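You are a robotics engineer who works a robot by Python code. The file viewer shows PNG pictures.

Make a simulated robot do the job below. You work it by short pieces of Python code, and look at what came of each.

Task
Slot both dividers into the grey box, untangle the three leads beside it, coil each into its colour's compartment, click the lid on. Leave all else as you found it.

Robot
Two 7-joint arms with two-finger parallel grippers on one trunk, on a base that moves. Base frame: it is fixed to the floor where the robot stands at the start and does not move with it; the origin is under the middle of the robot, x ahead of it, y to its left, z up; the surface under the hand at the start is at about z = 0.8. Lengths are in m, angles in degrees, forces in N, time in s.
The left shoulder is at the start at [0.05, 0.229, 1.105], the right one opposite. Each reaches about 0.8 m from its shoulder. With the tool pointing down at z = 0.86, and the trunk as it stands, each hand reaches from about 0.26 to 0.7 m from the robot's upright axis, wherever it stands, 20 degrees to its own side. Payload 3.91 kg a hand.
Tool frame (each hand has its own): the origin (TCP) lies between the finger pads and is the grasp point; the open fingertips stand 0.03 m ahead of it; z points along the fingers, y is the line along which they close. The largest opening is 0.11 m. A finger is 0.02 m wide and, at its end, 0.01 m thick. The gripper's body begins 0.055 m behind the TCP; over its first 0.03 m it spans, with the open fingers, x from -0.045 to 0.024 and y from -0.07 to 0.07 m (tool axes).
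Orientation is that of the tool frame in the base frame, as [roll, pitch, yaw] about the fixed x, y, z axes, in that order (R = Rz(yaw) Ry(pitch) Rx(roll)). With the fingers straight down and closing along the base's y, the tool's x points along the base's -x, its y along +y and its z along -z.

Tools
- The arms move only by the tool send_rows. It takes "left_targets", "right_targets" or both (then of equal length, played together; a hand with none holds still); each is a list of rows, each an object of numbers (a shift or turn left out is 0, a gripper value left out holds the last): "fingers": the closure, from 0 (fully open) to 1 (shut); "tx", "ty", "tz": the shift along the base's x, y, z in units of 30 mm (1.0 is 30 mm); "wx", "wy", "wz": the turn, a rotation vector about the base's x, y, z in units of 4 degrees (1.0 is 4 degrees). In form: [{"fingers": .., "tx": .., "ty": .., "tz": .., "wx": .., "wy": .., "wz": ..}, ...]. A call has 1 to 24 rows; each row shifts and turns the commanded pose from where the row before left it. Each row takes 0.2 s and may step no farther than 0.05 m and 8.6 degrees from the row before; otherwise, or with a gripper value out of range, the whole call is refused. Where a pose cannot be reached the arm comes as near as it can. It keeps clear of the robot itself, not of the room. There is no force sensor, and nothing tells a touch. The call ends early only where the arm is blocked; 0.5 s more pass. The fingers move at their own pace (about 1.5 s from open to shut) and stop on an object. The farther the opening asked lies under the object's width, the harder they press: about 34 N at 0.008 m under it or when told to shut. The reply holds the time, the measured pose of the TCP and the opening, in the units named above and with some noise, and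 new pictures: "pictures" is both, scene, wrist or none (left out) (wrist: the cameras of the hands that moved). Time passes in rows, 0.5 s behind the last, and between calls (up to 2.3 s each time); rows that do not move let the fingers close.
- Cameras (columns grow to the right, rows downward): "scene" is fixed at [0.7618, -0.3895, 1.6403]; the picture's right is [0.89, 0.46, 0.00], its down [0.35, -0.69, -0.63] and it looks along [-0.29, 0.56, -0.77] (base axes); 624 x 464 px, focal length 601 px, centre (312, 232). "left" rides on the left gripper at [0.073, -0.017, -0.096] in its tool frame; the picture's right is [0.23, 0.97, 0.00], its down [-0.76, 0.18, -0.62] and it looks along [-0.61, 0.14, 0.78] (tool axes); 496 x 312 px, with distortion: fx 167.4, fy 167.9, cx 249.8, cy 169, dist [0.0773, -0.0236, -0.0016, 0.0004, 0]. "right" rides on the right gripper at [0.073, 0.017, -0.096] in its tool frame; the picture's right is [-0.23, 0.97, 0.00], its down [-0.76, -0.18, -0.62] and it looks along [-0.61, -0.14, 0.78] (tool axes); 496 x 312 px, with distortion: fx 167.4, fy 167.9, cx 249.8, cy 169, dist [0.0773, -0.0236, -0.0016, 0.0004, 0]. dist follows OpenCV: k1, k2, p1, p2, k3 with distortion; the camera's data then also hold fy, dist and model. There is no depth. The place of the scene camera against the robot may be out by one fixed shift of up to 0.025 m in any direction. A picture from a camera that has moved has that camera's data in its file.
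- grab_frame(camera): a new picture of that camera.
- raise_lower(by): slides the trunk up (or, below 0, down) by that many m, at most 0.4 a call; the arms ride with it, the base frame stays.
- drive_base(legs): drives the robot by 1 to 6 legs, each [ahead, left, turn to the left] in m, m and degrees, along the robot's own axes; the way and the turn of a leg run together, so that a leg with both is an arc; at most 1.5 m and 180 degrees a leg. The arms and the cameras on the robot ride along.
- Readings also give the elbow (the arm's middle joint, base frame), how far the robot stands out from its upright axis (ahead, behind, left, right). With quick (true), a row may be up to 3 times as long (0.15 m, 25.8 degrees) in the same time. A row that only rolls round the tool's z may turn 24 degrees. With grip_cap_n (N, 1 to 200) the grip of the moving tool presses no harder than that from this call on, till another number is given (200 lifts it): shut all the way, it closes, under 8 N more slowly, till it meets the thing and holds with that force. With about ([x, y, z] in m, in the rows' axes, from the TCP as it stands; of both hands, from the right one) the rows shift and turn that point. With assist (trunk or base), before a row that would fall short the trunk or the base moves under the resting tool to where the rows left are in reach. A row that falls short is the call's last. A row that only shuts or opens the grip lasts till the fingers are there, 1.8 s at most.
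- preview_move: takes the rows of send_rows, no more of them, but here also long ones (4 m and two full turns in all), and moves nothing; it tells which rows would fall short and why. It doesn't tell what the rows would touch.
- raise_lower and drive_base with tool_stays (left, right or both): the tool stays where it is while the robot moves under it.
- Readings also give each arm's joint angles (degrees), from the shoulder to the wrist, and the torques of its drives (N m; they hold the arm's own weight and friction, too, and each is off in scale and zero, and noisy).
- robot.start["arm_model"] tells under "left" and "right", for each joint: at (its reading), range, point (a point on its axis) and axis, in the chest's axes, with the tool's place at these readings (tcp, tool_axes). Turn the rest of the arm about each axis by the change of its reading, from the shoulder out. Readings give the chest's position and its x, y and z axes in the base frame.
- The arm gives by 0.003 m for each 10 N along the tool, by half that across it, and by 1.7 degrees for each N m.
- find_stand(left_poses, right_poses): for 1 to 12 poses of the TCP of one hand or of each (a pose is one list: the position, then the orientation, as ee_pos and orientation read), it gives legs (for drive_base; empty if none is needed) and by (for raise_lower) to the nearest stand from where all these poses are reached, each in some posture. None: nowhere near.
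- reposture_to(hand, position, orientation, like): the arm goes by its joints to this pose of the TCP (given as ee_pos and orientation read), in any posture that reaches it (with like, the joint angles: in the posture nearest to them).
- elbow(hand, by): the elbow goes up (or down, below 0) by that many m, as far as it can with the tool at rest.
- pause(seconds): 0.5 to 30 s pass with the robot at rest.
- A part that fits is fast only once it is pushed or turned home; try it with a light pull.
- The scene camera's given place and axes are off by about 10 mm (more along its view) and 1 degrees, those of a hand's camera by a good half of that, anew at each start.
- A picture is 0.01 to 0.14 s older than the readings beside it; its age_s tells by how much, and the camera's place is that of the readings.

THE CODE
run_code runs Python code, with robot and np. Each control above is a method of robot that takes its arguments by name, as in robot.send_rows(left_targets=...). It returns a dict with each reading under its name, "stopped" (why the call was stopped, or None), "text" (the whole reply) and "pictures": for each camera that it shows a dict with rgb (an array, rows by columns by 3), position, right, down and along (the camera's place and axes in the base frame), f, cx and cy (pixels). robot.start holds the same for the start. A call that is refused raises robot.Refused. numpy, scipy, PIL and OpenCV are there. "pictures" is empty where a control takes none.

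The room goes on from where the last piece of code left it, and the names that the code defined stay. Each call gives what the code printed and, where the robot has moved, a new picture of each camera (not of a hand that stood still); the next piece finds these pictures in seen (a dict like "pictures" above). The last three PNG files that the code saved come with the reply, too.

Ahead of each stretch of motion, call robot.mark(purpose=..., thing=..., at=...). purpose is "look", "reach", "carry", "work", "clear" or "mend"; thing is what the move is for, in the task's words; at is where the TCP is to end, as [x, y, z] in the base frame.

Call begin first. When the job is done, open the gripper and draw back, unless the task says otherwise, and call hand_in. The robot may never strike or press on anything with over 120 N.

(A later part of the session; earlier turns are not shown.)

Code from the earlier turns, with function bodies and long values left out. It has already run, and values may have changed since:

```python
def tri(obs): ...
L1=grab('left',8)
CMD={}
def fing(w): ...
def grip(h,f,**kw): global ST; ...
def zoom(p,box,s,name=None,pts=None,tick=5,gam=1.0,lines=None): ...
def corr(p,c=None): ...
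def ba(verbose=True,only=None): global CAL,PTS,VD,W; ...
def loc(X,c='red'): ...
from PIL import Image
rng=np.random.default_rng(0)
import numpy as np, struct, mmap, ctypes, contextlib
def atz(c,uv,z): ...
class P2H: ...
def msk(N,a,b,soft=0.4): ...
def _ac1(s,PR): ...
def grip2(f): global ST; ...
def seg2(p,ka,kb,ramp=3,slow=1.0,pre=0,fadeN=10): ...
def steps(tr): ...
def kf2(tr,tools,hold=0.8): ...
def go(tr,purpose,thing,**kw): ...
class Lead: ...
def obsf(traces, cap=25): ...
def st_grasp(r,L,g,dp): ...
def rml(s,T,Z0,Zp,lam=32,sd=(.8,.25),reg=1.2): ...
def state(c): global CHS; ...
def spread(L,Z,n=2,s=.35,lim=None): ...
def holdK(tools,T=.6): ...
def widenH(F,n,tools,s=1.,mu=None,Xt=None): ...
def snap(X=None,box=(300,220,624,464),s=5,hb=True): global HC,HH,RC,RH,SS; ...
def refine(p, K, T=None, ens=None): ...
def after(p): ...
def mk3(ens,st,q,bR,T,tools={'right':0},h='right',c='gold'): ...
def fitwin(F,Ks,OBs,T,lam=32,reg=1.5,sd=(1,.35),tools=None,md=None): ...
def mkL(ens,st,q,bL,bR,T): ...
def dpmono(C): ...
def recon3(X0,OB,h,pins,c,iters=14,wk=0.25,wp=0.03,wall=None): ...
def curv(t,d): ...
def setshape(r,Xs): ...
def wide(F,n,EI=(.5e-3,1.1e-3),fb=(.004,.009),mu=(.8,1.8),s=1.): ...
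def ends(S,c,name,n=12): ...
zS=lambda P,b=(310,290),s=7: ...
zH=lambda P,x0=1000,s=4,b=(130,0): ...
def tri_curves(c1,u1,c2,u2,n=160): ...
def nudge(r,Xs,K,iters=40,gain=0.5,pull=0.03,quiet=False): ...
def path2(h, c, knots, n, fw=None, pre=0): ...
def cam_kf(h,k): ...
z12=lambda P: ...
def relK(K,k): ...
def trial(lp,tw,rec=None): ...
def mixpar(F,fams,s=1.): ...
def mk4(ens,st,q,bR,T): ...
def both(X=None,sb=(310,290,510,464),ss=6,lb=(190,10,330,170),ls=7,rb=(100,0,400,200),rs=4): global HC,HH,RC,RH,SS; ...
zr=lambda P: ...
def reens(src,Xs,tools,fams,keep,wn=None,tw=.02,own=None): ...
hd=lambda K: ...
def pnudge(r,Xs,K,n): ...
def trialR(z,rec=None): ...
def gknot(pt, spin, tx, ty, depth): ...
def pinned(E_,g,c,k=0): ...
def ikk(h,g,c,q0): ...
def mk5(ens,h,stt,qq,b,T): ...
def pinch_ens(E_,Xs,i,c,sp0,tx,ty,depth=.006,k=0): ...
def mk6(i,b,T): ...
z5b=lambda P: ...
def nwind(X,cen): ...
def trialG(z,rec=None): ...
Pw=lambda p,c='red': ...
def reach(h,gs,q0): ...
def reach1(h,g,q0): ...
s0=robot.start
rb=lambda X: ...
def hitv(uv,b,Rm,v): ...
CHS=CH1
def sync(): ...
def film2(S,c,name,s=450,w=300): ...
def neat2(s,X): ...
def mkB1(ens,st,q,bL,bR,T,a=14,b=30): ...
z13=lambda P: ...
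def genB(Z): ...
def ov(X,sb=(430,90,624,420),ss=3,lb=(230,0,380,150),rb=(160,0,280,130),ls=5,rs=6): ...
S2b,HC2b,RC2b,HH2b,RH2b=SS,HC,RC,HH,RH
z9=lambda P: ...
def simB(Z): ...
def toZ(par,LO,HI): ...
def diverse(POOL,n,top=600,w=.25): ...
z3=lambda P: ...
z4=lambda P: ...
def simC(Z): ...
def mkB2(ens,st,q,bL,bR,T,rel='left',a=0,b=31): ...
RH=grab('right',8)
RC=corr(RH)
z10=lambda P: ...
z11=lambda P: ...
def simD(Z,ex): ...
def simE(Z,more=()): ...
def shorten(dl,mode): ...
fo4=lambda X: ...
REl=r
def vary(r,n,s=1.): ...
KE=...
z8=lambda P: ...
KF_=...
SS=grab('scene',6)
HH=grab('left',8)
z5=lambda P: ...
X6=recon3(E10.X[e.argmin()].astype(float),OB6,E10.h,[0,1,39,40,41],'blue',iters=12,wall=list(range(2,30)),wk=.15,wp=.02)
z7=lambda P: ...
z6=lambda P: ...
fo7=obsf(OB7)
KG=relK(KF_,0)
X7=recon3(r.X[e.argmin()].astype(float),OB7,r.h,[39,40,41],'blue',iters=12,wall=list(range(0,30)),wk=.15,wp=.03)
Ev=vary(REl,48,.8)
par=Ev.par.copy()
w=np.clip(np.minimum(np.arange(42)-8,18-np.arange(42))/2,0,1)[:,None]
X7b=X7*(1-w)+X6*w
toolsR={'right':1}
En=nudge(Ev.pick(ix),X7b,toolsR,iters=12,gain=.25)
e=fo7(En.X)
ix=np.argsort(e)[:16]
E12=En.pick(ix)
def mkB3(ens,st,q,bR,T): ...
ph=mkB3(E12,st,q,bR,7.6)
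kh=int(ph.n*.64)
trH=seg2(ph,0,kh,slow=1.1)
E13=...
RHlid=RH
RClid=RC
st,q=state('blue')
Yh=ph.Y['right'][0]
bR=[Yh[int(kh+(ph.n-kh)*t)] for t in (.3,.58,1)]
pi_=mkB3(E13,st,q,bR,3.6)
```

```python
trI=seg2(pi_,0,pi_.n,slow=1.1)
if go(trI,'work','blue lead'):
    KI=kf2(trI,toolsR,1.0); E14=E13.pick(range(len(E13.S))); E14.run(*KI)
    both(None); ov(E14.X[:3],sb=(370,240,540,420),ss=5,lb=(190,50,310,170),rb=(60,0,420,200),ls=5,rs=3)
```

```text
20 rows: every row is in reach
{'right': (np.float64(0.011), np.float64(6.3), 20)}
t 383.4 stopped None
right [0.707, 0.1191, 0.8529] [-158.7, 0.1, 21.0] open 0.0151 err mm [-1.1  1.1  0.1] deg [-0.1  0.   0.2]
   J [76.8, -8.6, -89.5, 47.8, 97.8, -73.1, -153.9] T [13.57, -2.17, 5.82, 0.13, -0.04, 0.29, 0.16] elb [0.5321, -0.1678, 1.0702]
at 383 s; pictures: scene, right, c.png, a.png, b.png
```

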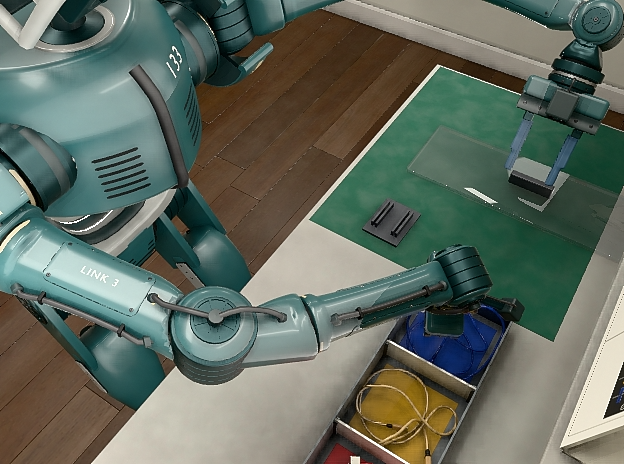

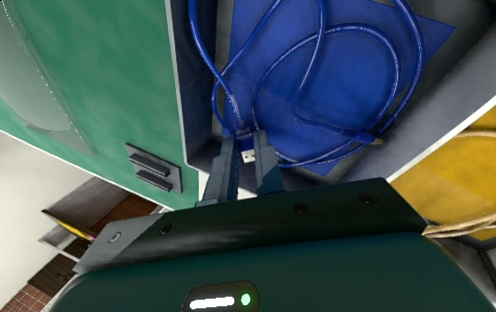

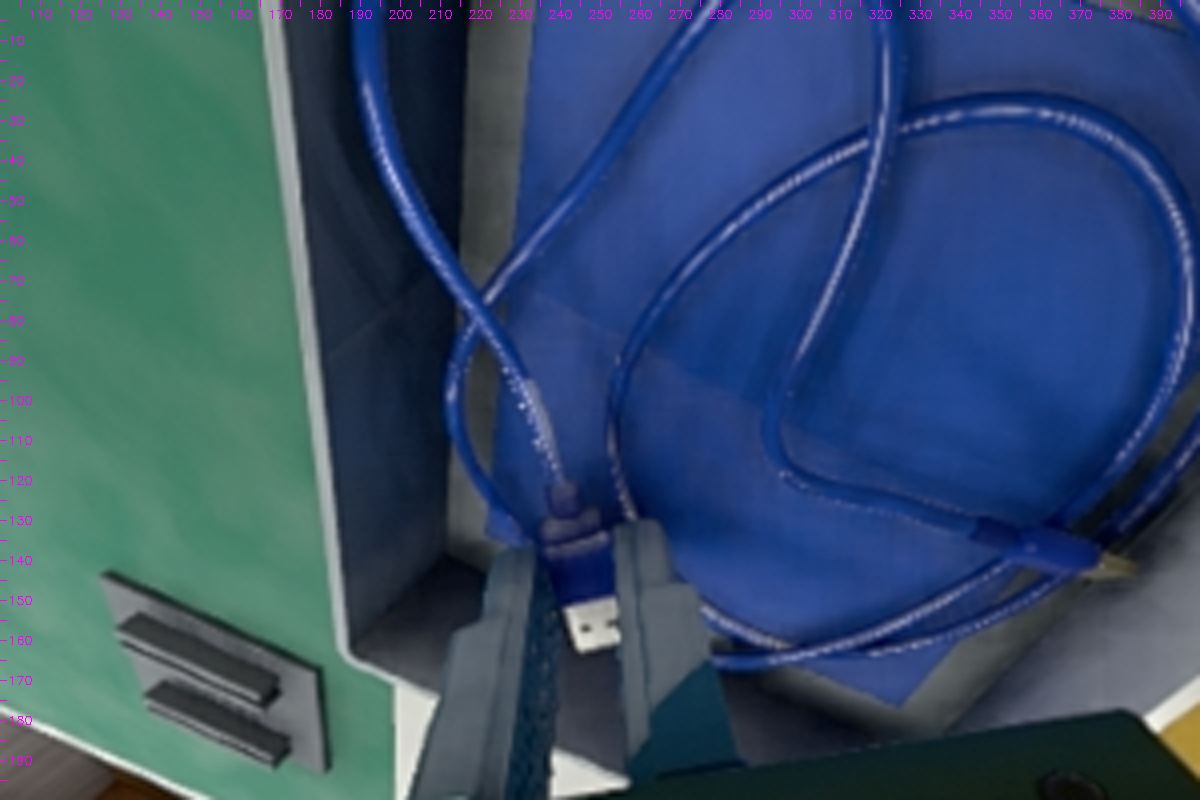

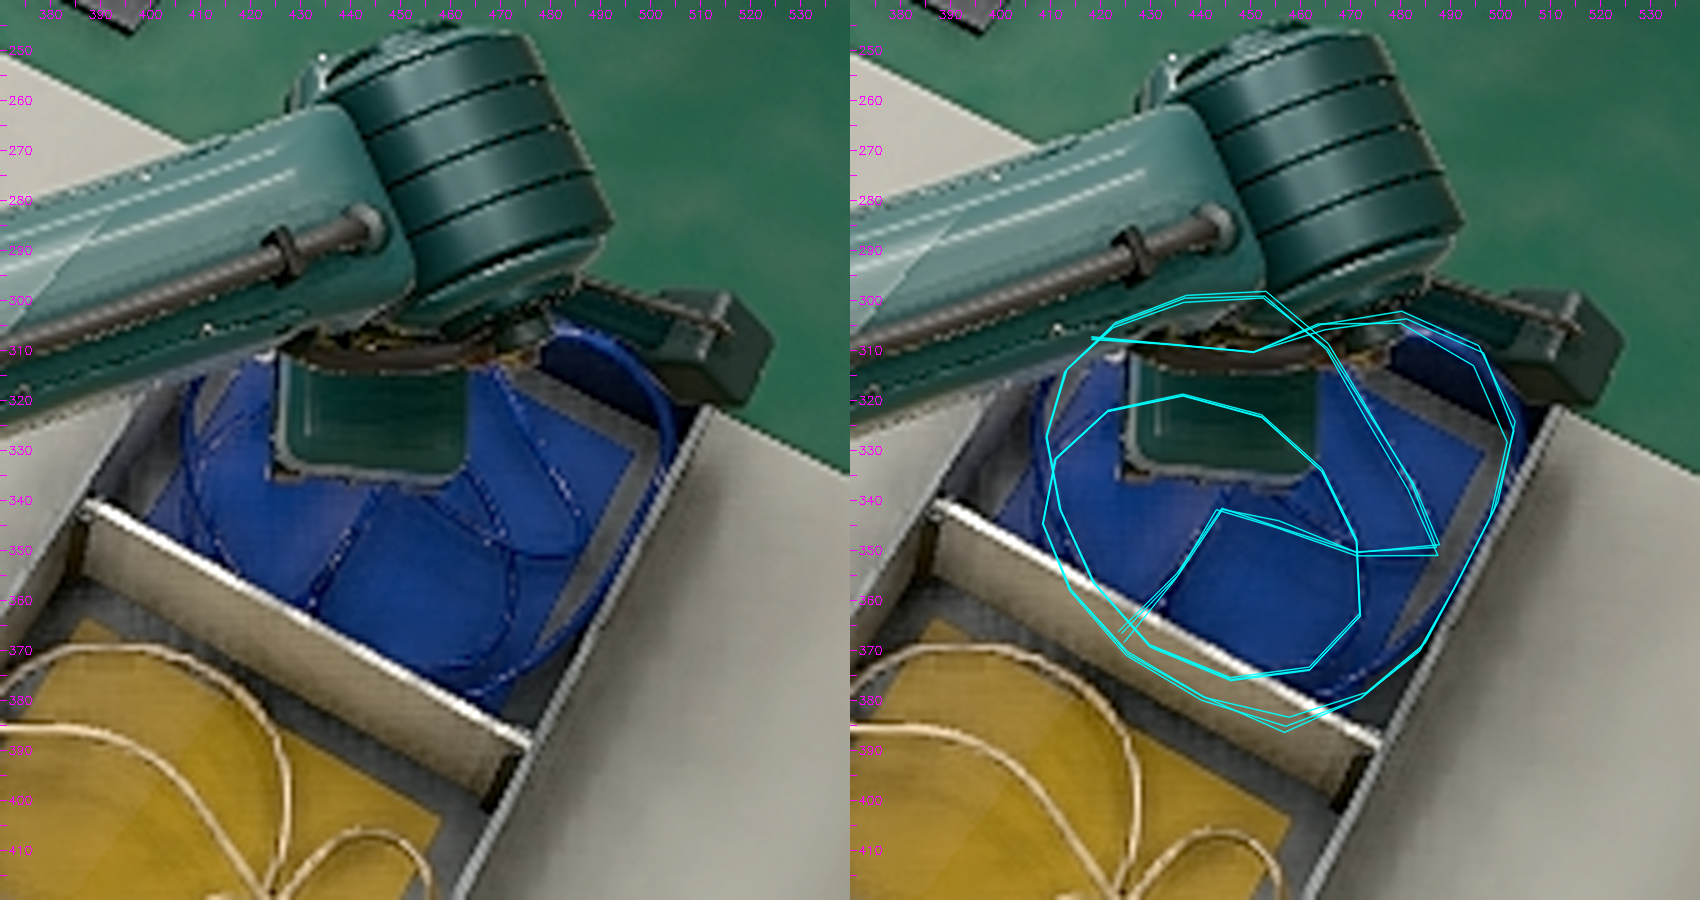

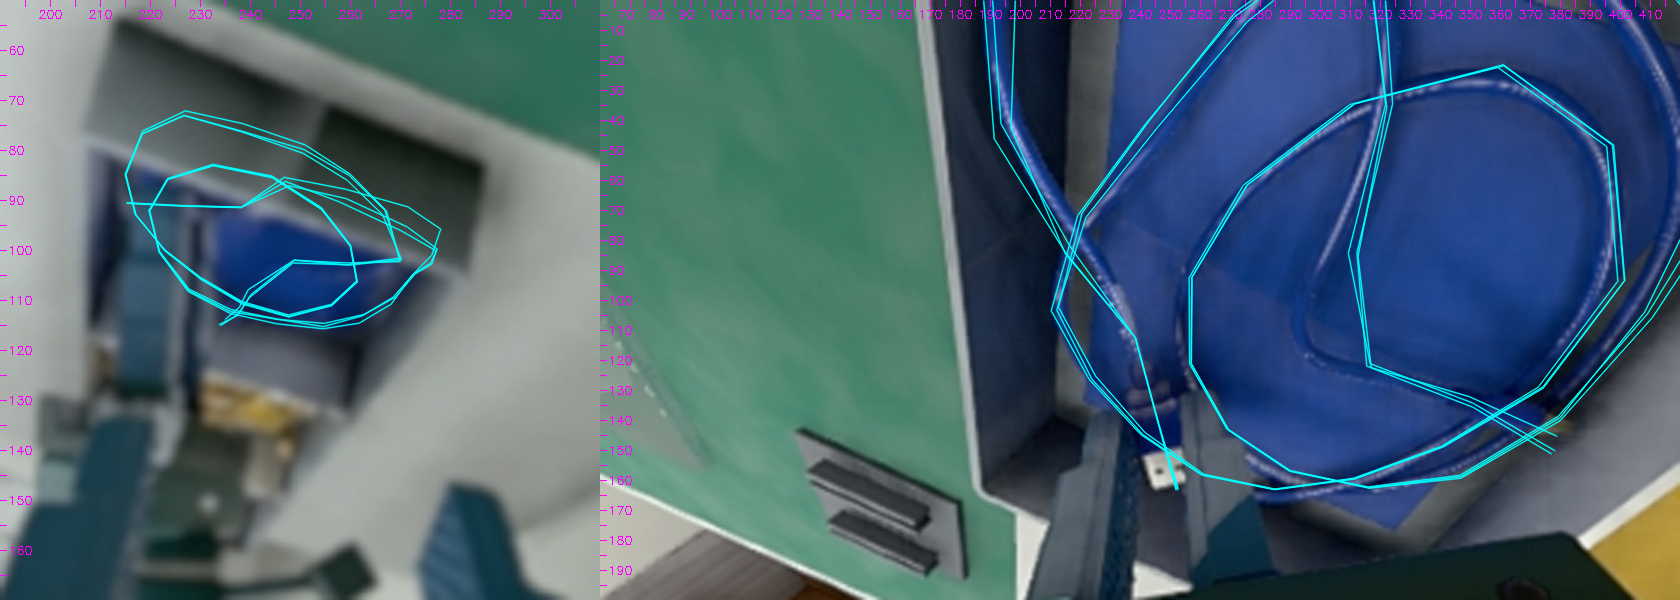

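```python
print(E14.X[:,30:,2].max(1).round(3))
robot.mark(purpose='clear',thing='blue lead',at=CMD['right'][0].round(3).tolist())
grip('right',fing(0.038)); robot.pause(seconds=0.5)
both(None); Image.fromarray(zoom(HH,(190,50,310,170),6,gam=.55,tick=10)).save('b.png'); Image.fromarray(zoom(SS,(385,270,525,410),6,gam=.55)).save('a.png'); Image.fromarray(zoom(RH,(140,0,440,200),4,gam=.6)).save('c.png')
```

```text
[0.838 0.836 0.83  0.833 0.836 0.833 0.841 0.835 0.827 0.827 0.831 0.827 0.827 0.835 0.837 0.827]
t 384.1 stopped None
right [0.707, 0.1192, 0.853] [-158.8, 0.2, 20.9] open 0.0379 err mm [-1.1  1.2  0.2] deg [-0.2  0.1  0.1]
   J [76.8, -8.6, -89.5, 47.8, 97.8, -73.1, -153.8] T [13.24, -2.01, 6.75, 0.19, 0.17, 0.34, 0.11] elb [0.5321, -0.1678, 1.0702]
at 385 s; pictures: scene, right, b.png, a.png, c.png
```

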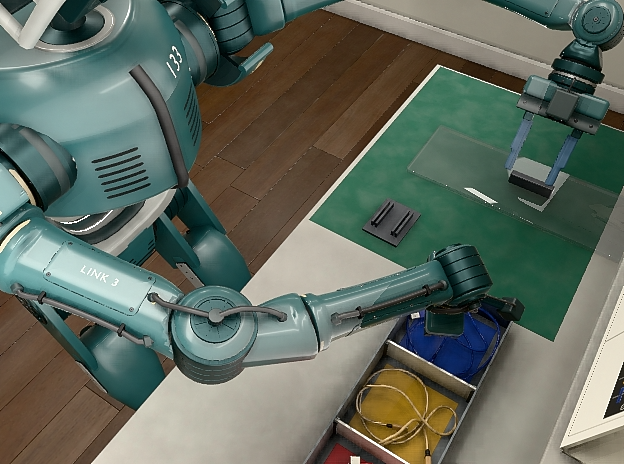

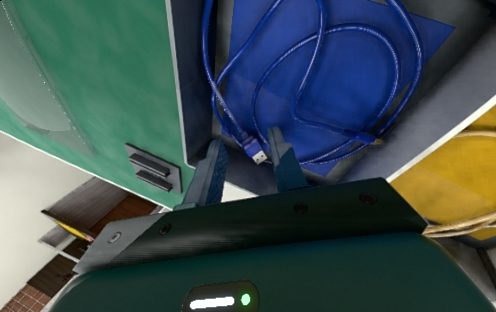

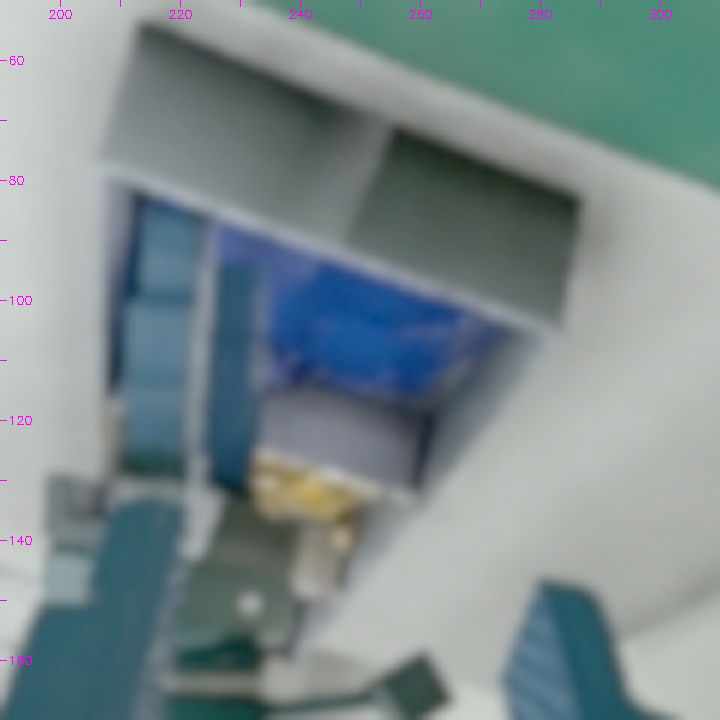

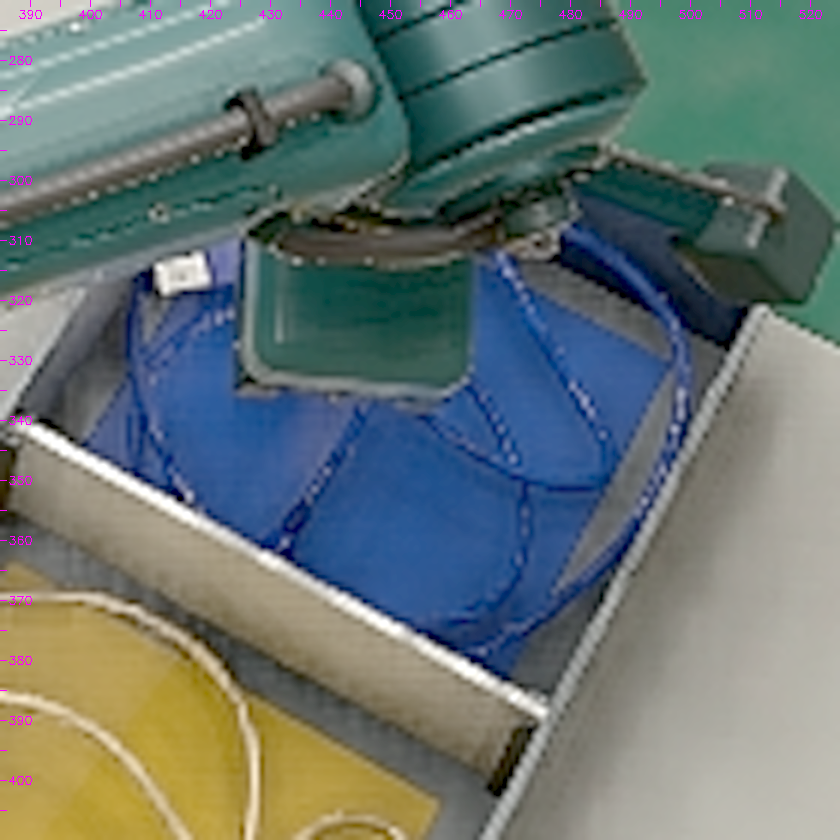

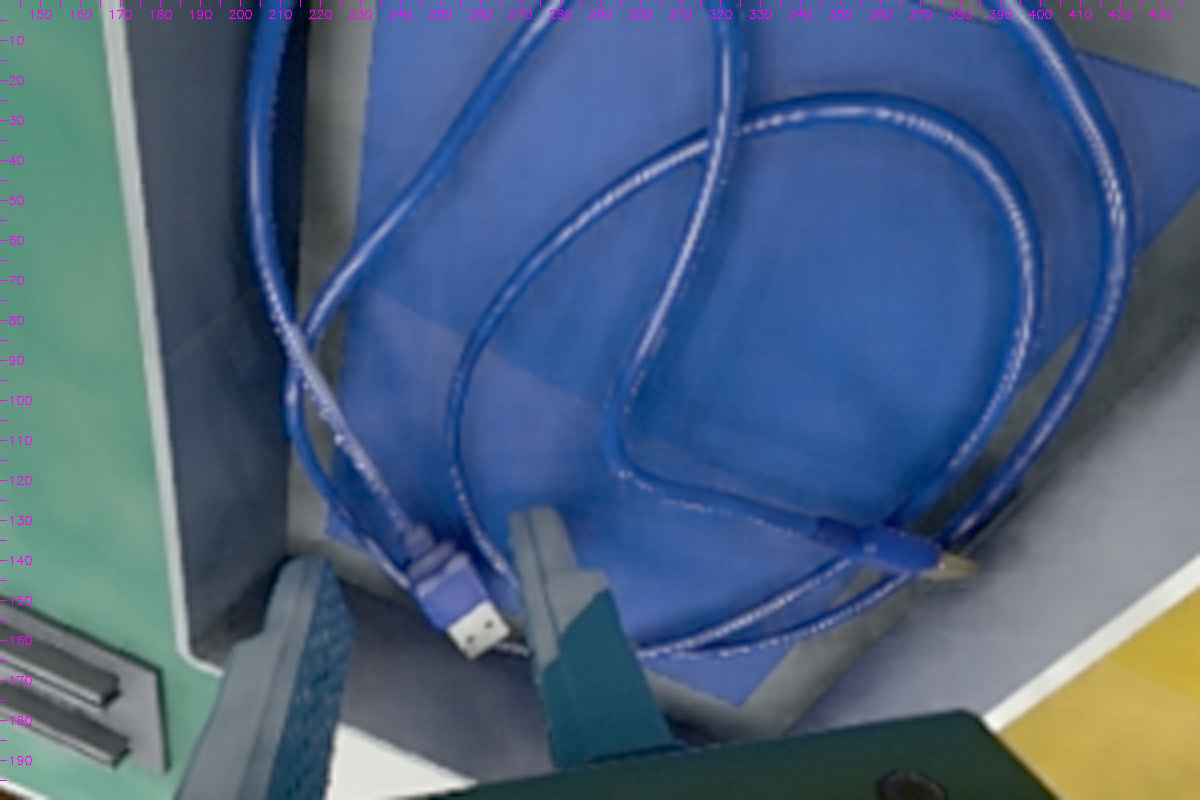

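```python
S0p=s0['pictures']['scene']
Image.fromarray(zoom(S2b,(395,105,624,275),8,gam=.7)).save('a.png')
Image.fromarray(np.vstack([zoom(HH2b,(220,105,440,225),7,gam=.7),zoom(RHlid,(90,80,310,150),7,gam=.7)])).save('b.png')
Image.fromarray(zoom(L1,(220,20,440,200),6,gam=.7)).save('c.png')
```

```text
at 385 s; pictures: a.png, b.png, c.png
```

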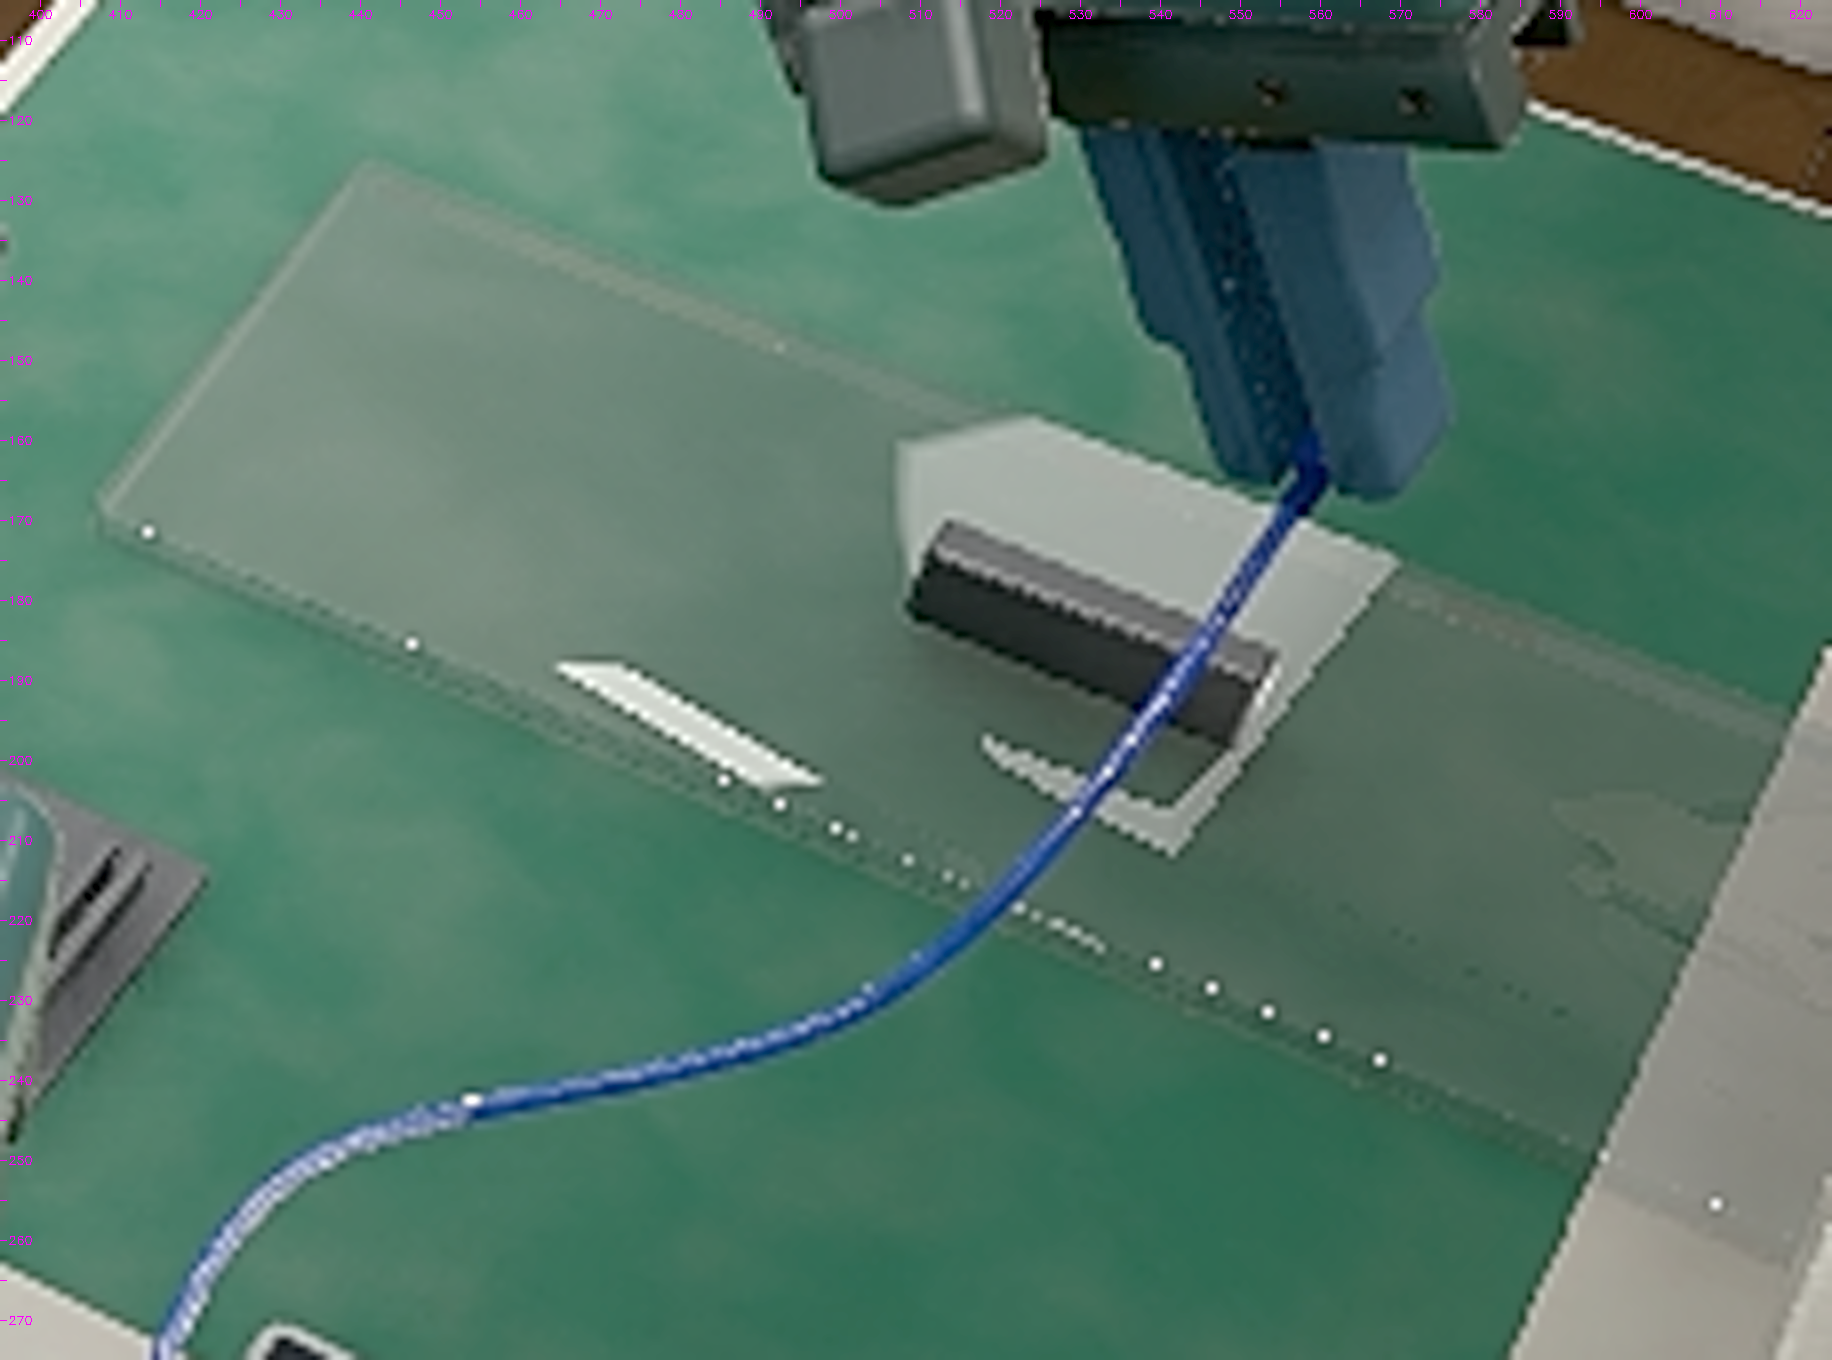

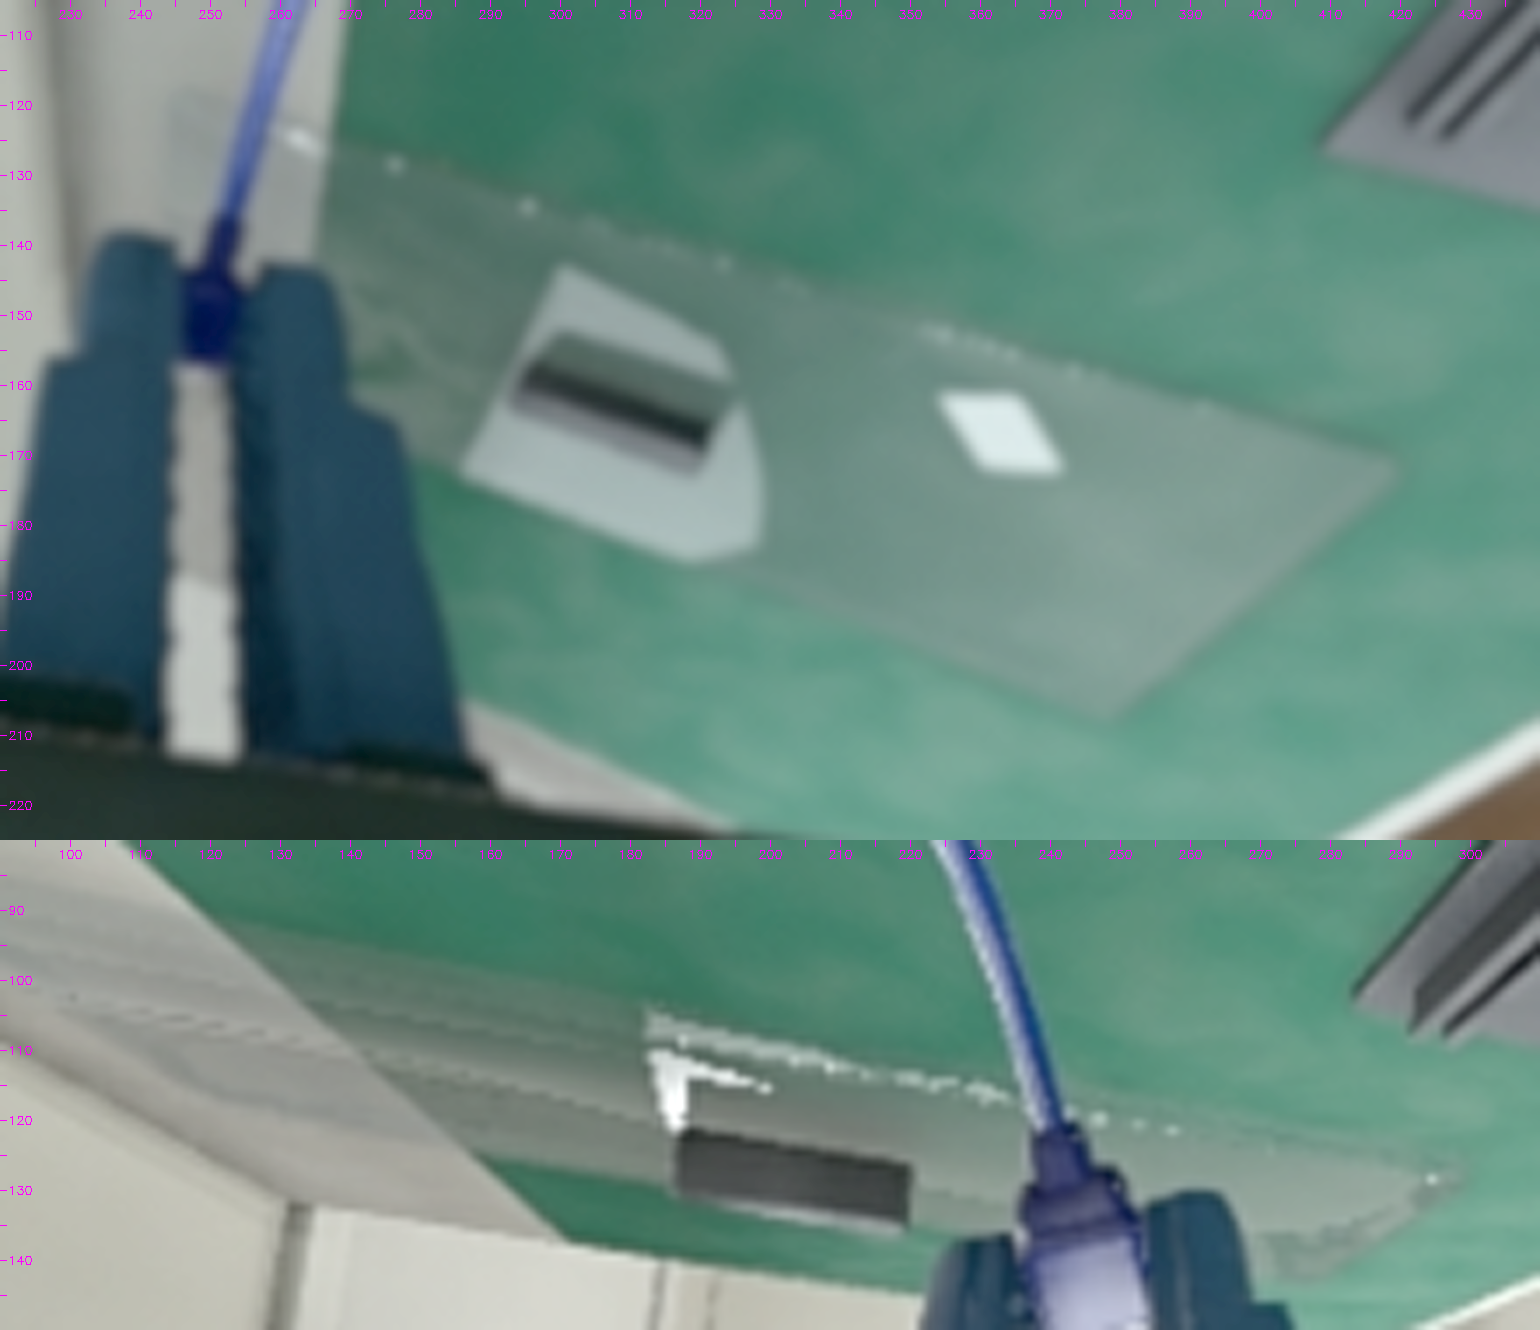

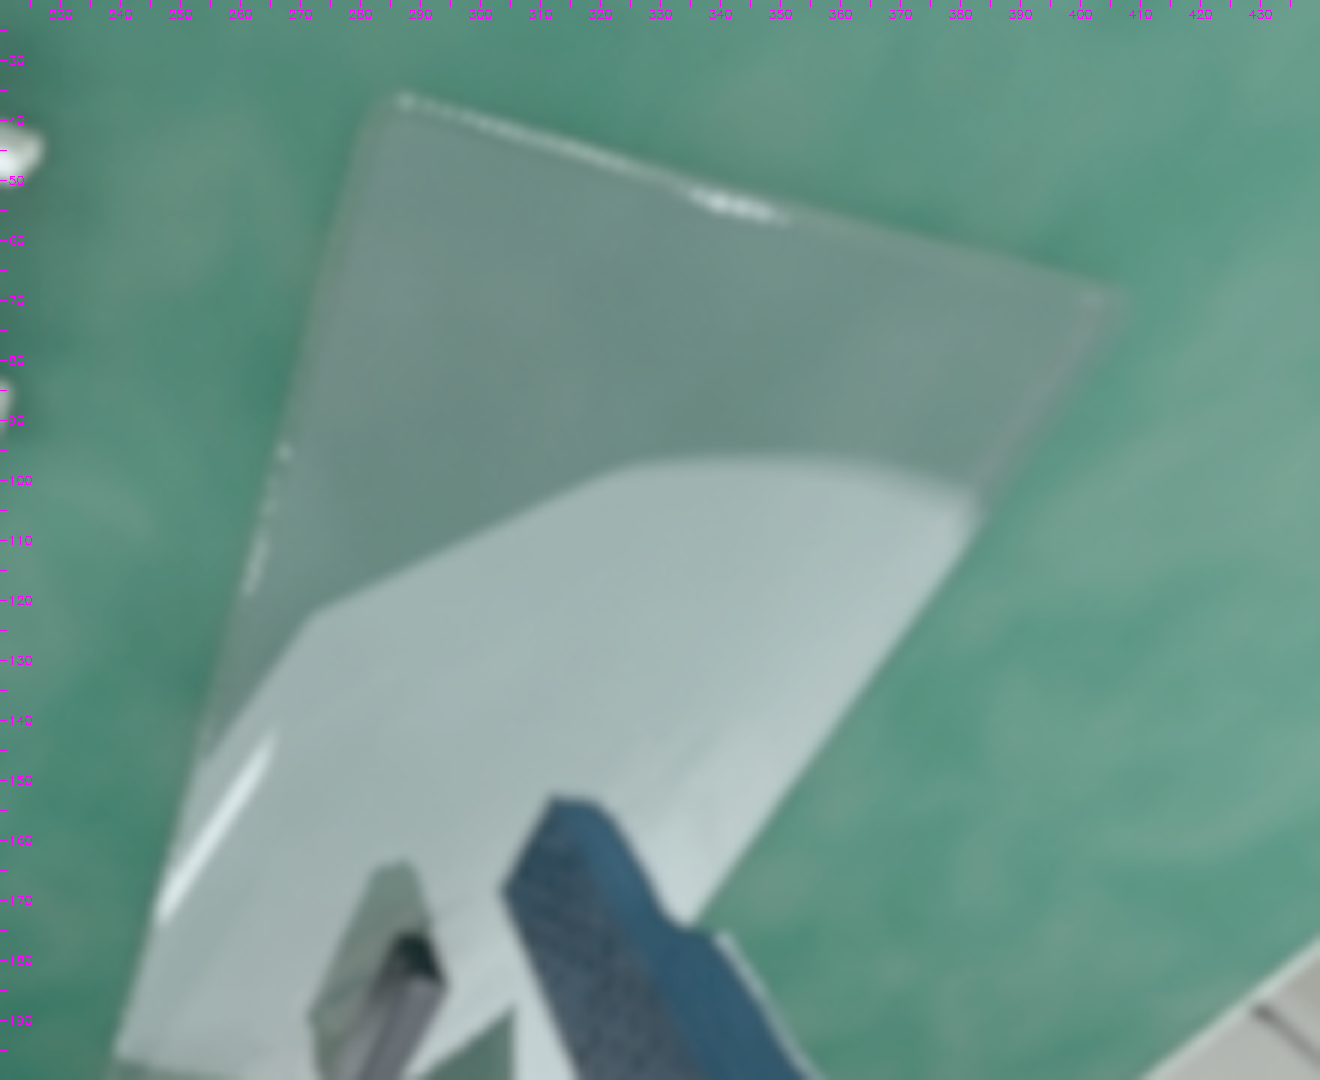

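```python
Sc_=W['S']; s8=lambda x,y:(395+x/8,105+y/8); r7=lambda x,y:(90+x/7,80+(y-840)/7); l7=lambda x,y:(220+x/7,105+y/7); l6=lambda x,y:(220+x/6,20+y/6)
L1c=corr(L1); PT={}
for nm,obs in dict(topNF=[(Sc_,s8(927,552)),(RClid,r7(910,1224)),(HC2b,l7(703,449))],topNB=[(Sc_,s8(1258,686)),(RClid,r7(674,1190)),(HC2b,l7(517,385))],botNF=[(Sc_,s8(907,612)),(RClid,r7(912,1165)),(HC2b,l7(712,425))],botNB=[(Sc_,s8(1232,750)),(RClid,r7(680,1127)),(HC2b,l7(530,360))],topFF=[(Sc_,s8(947,520)),(HC2b,l7(697,476)),(L1c,l6(447,985))],topFB=[(Sc_,s8(1279,653)),(HC2b,l7(508,408))],cornN=[(Sc_,s8(100,505)),(HC2b,l7(1402,468)),(L1c,l6(392,95))],cornF=[(Sc_,s8(370,158)),(HC2b,l7(1112,722)),(L1c,l6(1128,295))]).items():
    X_,res=tri(obs); PT[nm]=X_; print(nm,X_.round(4).tolist(),res)
np.set_printoptions(precision=4)
for z in (0.808,0.812):
    a=np.array([atz(Sc_,s8(*p),z) for p in [(148,531),(412,643),(723,779),(1156,964),(1380,1059),(1716,1204)]]); b=np.array([atz(Sc_,s8(*p),z) for p in [(370,158),(780,320),(1035,415),(1395,560),(1790,712)]]); c=np.array([atz(Sc_,s8(*p),z) for p in [(100,495),(230,328),(362,165)]])
    fa=np.polyfit(a[:,0],a[:,1],1); fb=np.polyfit(b[:,0],b[:,1],1); print(z,'near',np.degrees(np.arctan(fa[0])).round(2),np.polyval(fa,.78).round(4),'far',np.degrees(np.arctan(fb[0])).round(2),np.polyval(fb,.78).round(4),c[:,:2].round(4).tolist())
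a=np.array([atz(Sc_,s8(*p),.799) for p in [(97,530),(800,840),(1590,1178),(1785,1265)]]); fa=np.polyfit(a[:,0],a[:,1],1); print('near bottom',np.degrees(np.arctan(fa[0])).round(2),np.polyval(fa,.78).round(4))
print('back corner',atz(HC2b,l7(175,88),.80))
```

```text
topNF [0.7339, 0.4613, 0.8316] [0.0007, 0.0037, 0.0032]
topNB [0.8094, 0.4532, 0.833] [0.002, 0.0026, 0.0008]
botNF [0.7347, 0.4655, 0.8097] [0.0007, 0.0021, 0.002]
botNB [0.8105, 0.4562, 0.8107] [0.002, 0.002, 0.0003]
topFF [0.7358, 0.4745, 0.831] [0.0002, 0.0001, 0.0002]
topFB [0.8134, 0.4722, 0.826] [0.0003, 0.0003]
cornN [0.5538, 0.4152, 0.8065] [0.0007, 0.0002, 0.0007]
cornF [0.569, 0.5595, 0.8087] [0.0017, 0.0005, 0.0013]
0.808 near -5.86 0.3895 far -5.69 0.5405 [[0.5534, 0.4173], [0.5607, 0.486], [0.5693, 0.558]]
0.812 near -5.86 0.3856 far -5.69 0.5358 [[0.5545, 0.4133], [0.5617, 0.4817], [0.5703, 0.5533]]
near bottom -6.07 0.3906
back corner [0.981  0.3728 0.8   ]
at 385 s; pictures: none, as the robot has not moved
```

```python
st,q=state('blue'); print(st); hL=loc([0.773,0.464,0.83],'blue')[0]; print(hL)
n=24
tr=path2('right','blue',[[-.033,.008,.885,201,-9,19],[-.03,-.005,.925,197,-7,18],[-.028,-.10,.965,170,-4,16],[-.02,-.27,.975,125,-2,16],[-.01,-.42,.965,84,0,18]],n,fw=[.038,.038,.05,.08,.10])
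tr.update(path2('left','blue',[[-.003,.28,.99,-55,0,-22],[-.006,.345,.94,-20,0,-6],[hL[0],hL[1],.905,-6,0,0]],n,fw=[.05,.045,.04]))
go(tr,'reach','lid')
both(None); Image.fromarray(zoom(HH,(60,0,440,215),4,gam=.7,tick=10)).save('b.png'); Image.fromarray(zoom(SS,(300,250,540,464),5,gam=.65)).save('a.png'); Image.fromarray(zoom(RH,(120,0,380,200),5,gam=.7)).save('c.png')
```

```text
{'left': array([ -0.  ,   0.21,   1.02, -90.  ,  -0.  , -38.  ]), 'right': array([ -0.035 ,   0.0136,   0.8528, 200.7577,  -9.685 ,  19.0774])}
[-0.007  0.364  0.83 ]
24 rows: every row is in reach
{'right': (np.float64(0.042), np.float64(11.1), 24), 'left': (np.float64(0.013), np.float64(6.1), 24)}
t 390.2 stopped None
right [0.6887, -0.3168, 0.9661] [-180.0, 18.1, -96.2] open 0.1 err mm [ 1.  -1.   1.1] deg [ 0.1 -0.  -0.2]
   J [91.0, 55.8, -90.4, 82.8, 106.7, -82.3, -63.9] T [11.86, -1.05, 8.33, -1.22, 0.0, 0.29, 0.13] elb [0.3973, -0.4628, 1.1447]
left [0.774, 0.4619, 0.9056] [179.9, 0.1, 173.9] open 0.0411 err mm [ 1.4 -1.7  0.6] deg [ 0.1 -0.1 -0.1]
   J [102.9, 57.4, -121.7, 64.4, 105.6, -74.5, 2.9] T [13.13, -2.38, 5.34, -1.85, 0.01, -0.04, 0.0] elb [0.4842, 0.4857, 1.1699]
at 390 s; pictures: scene, right, left, b.png, a.png, c.png
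```

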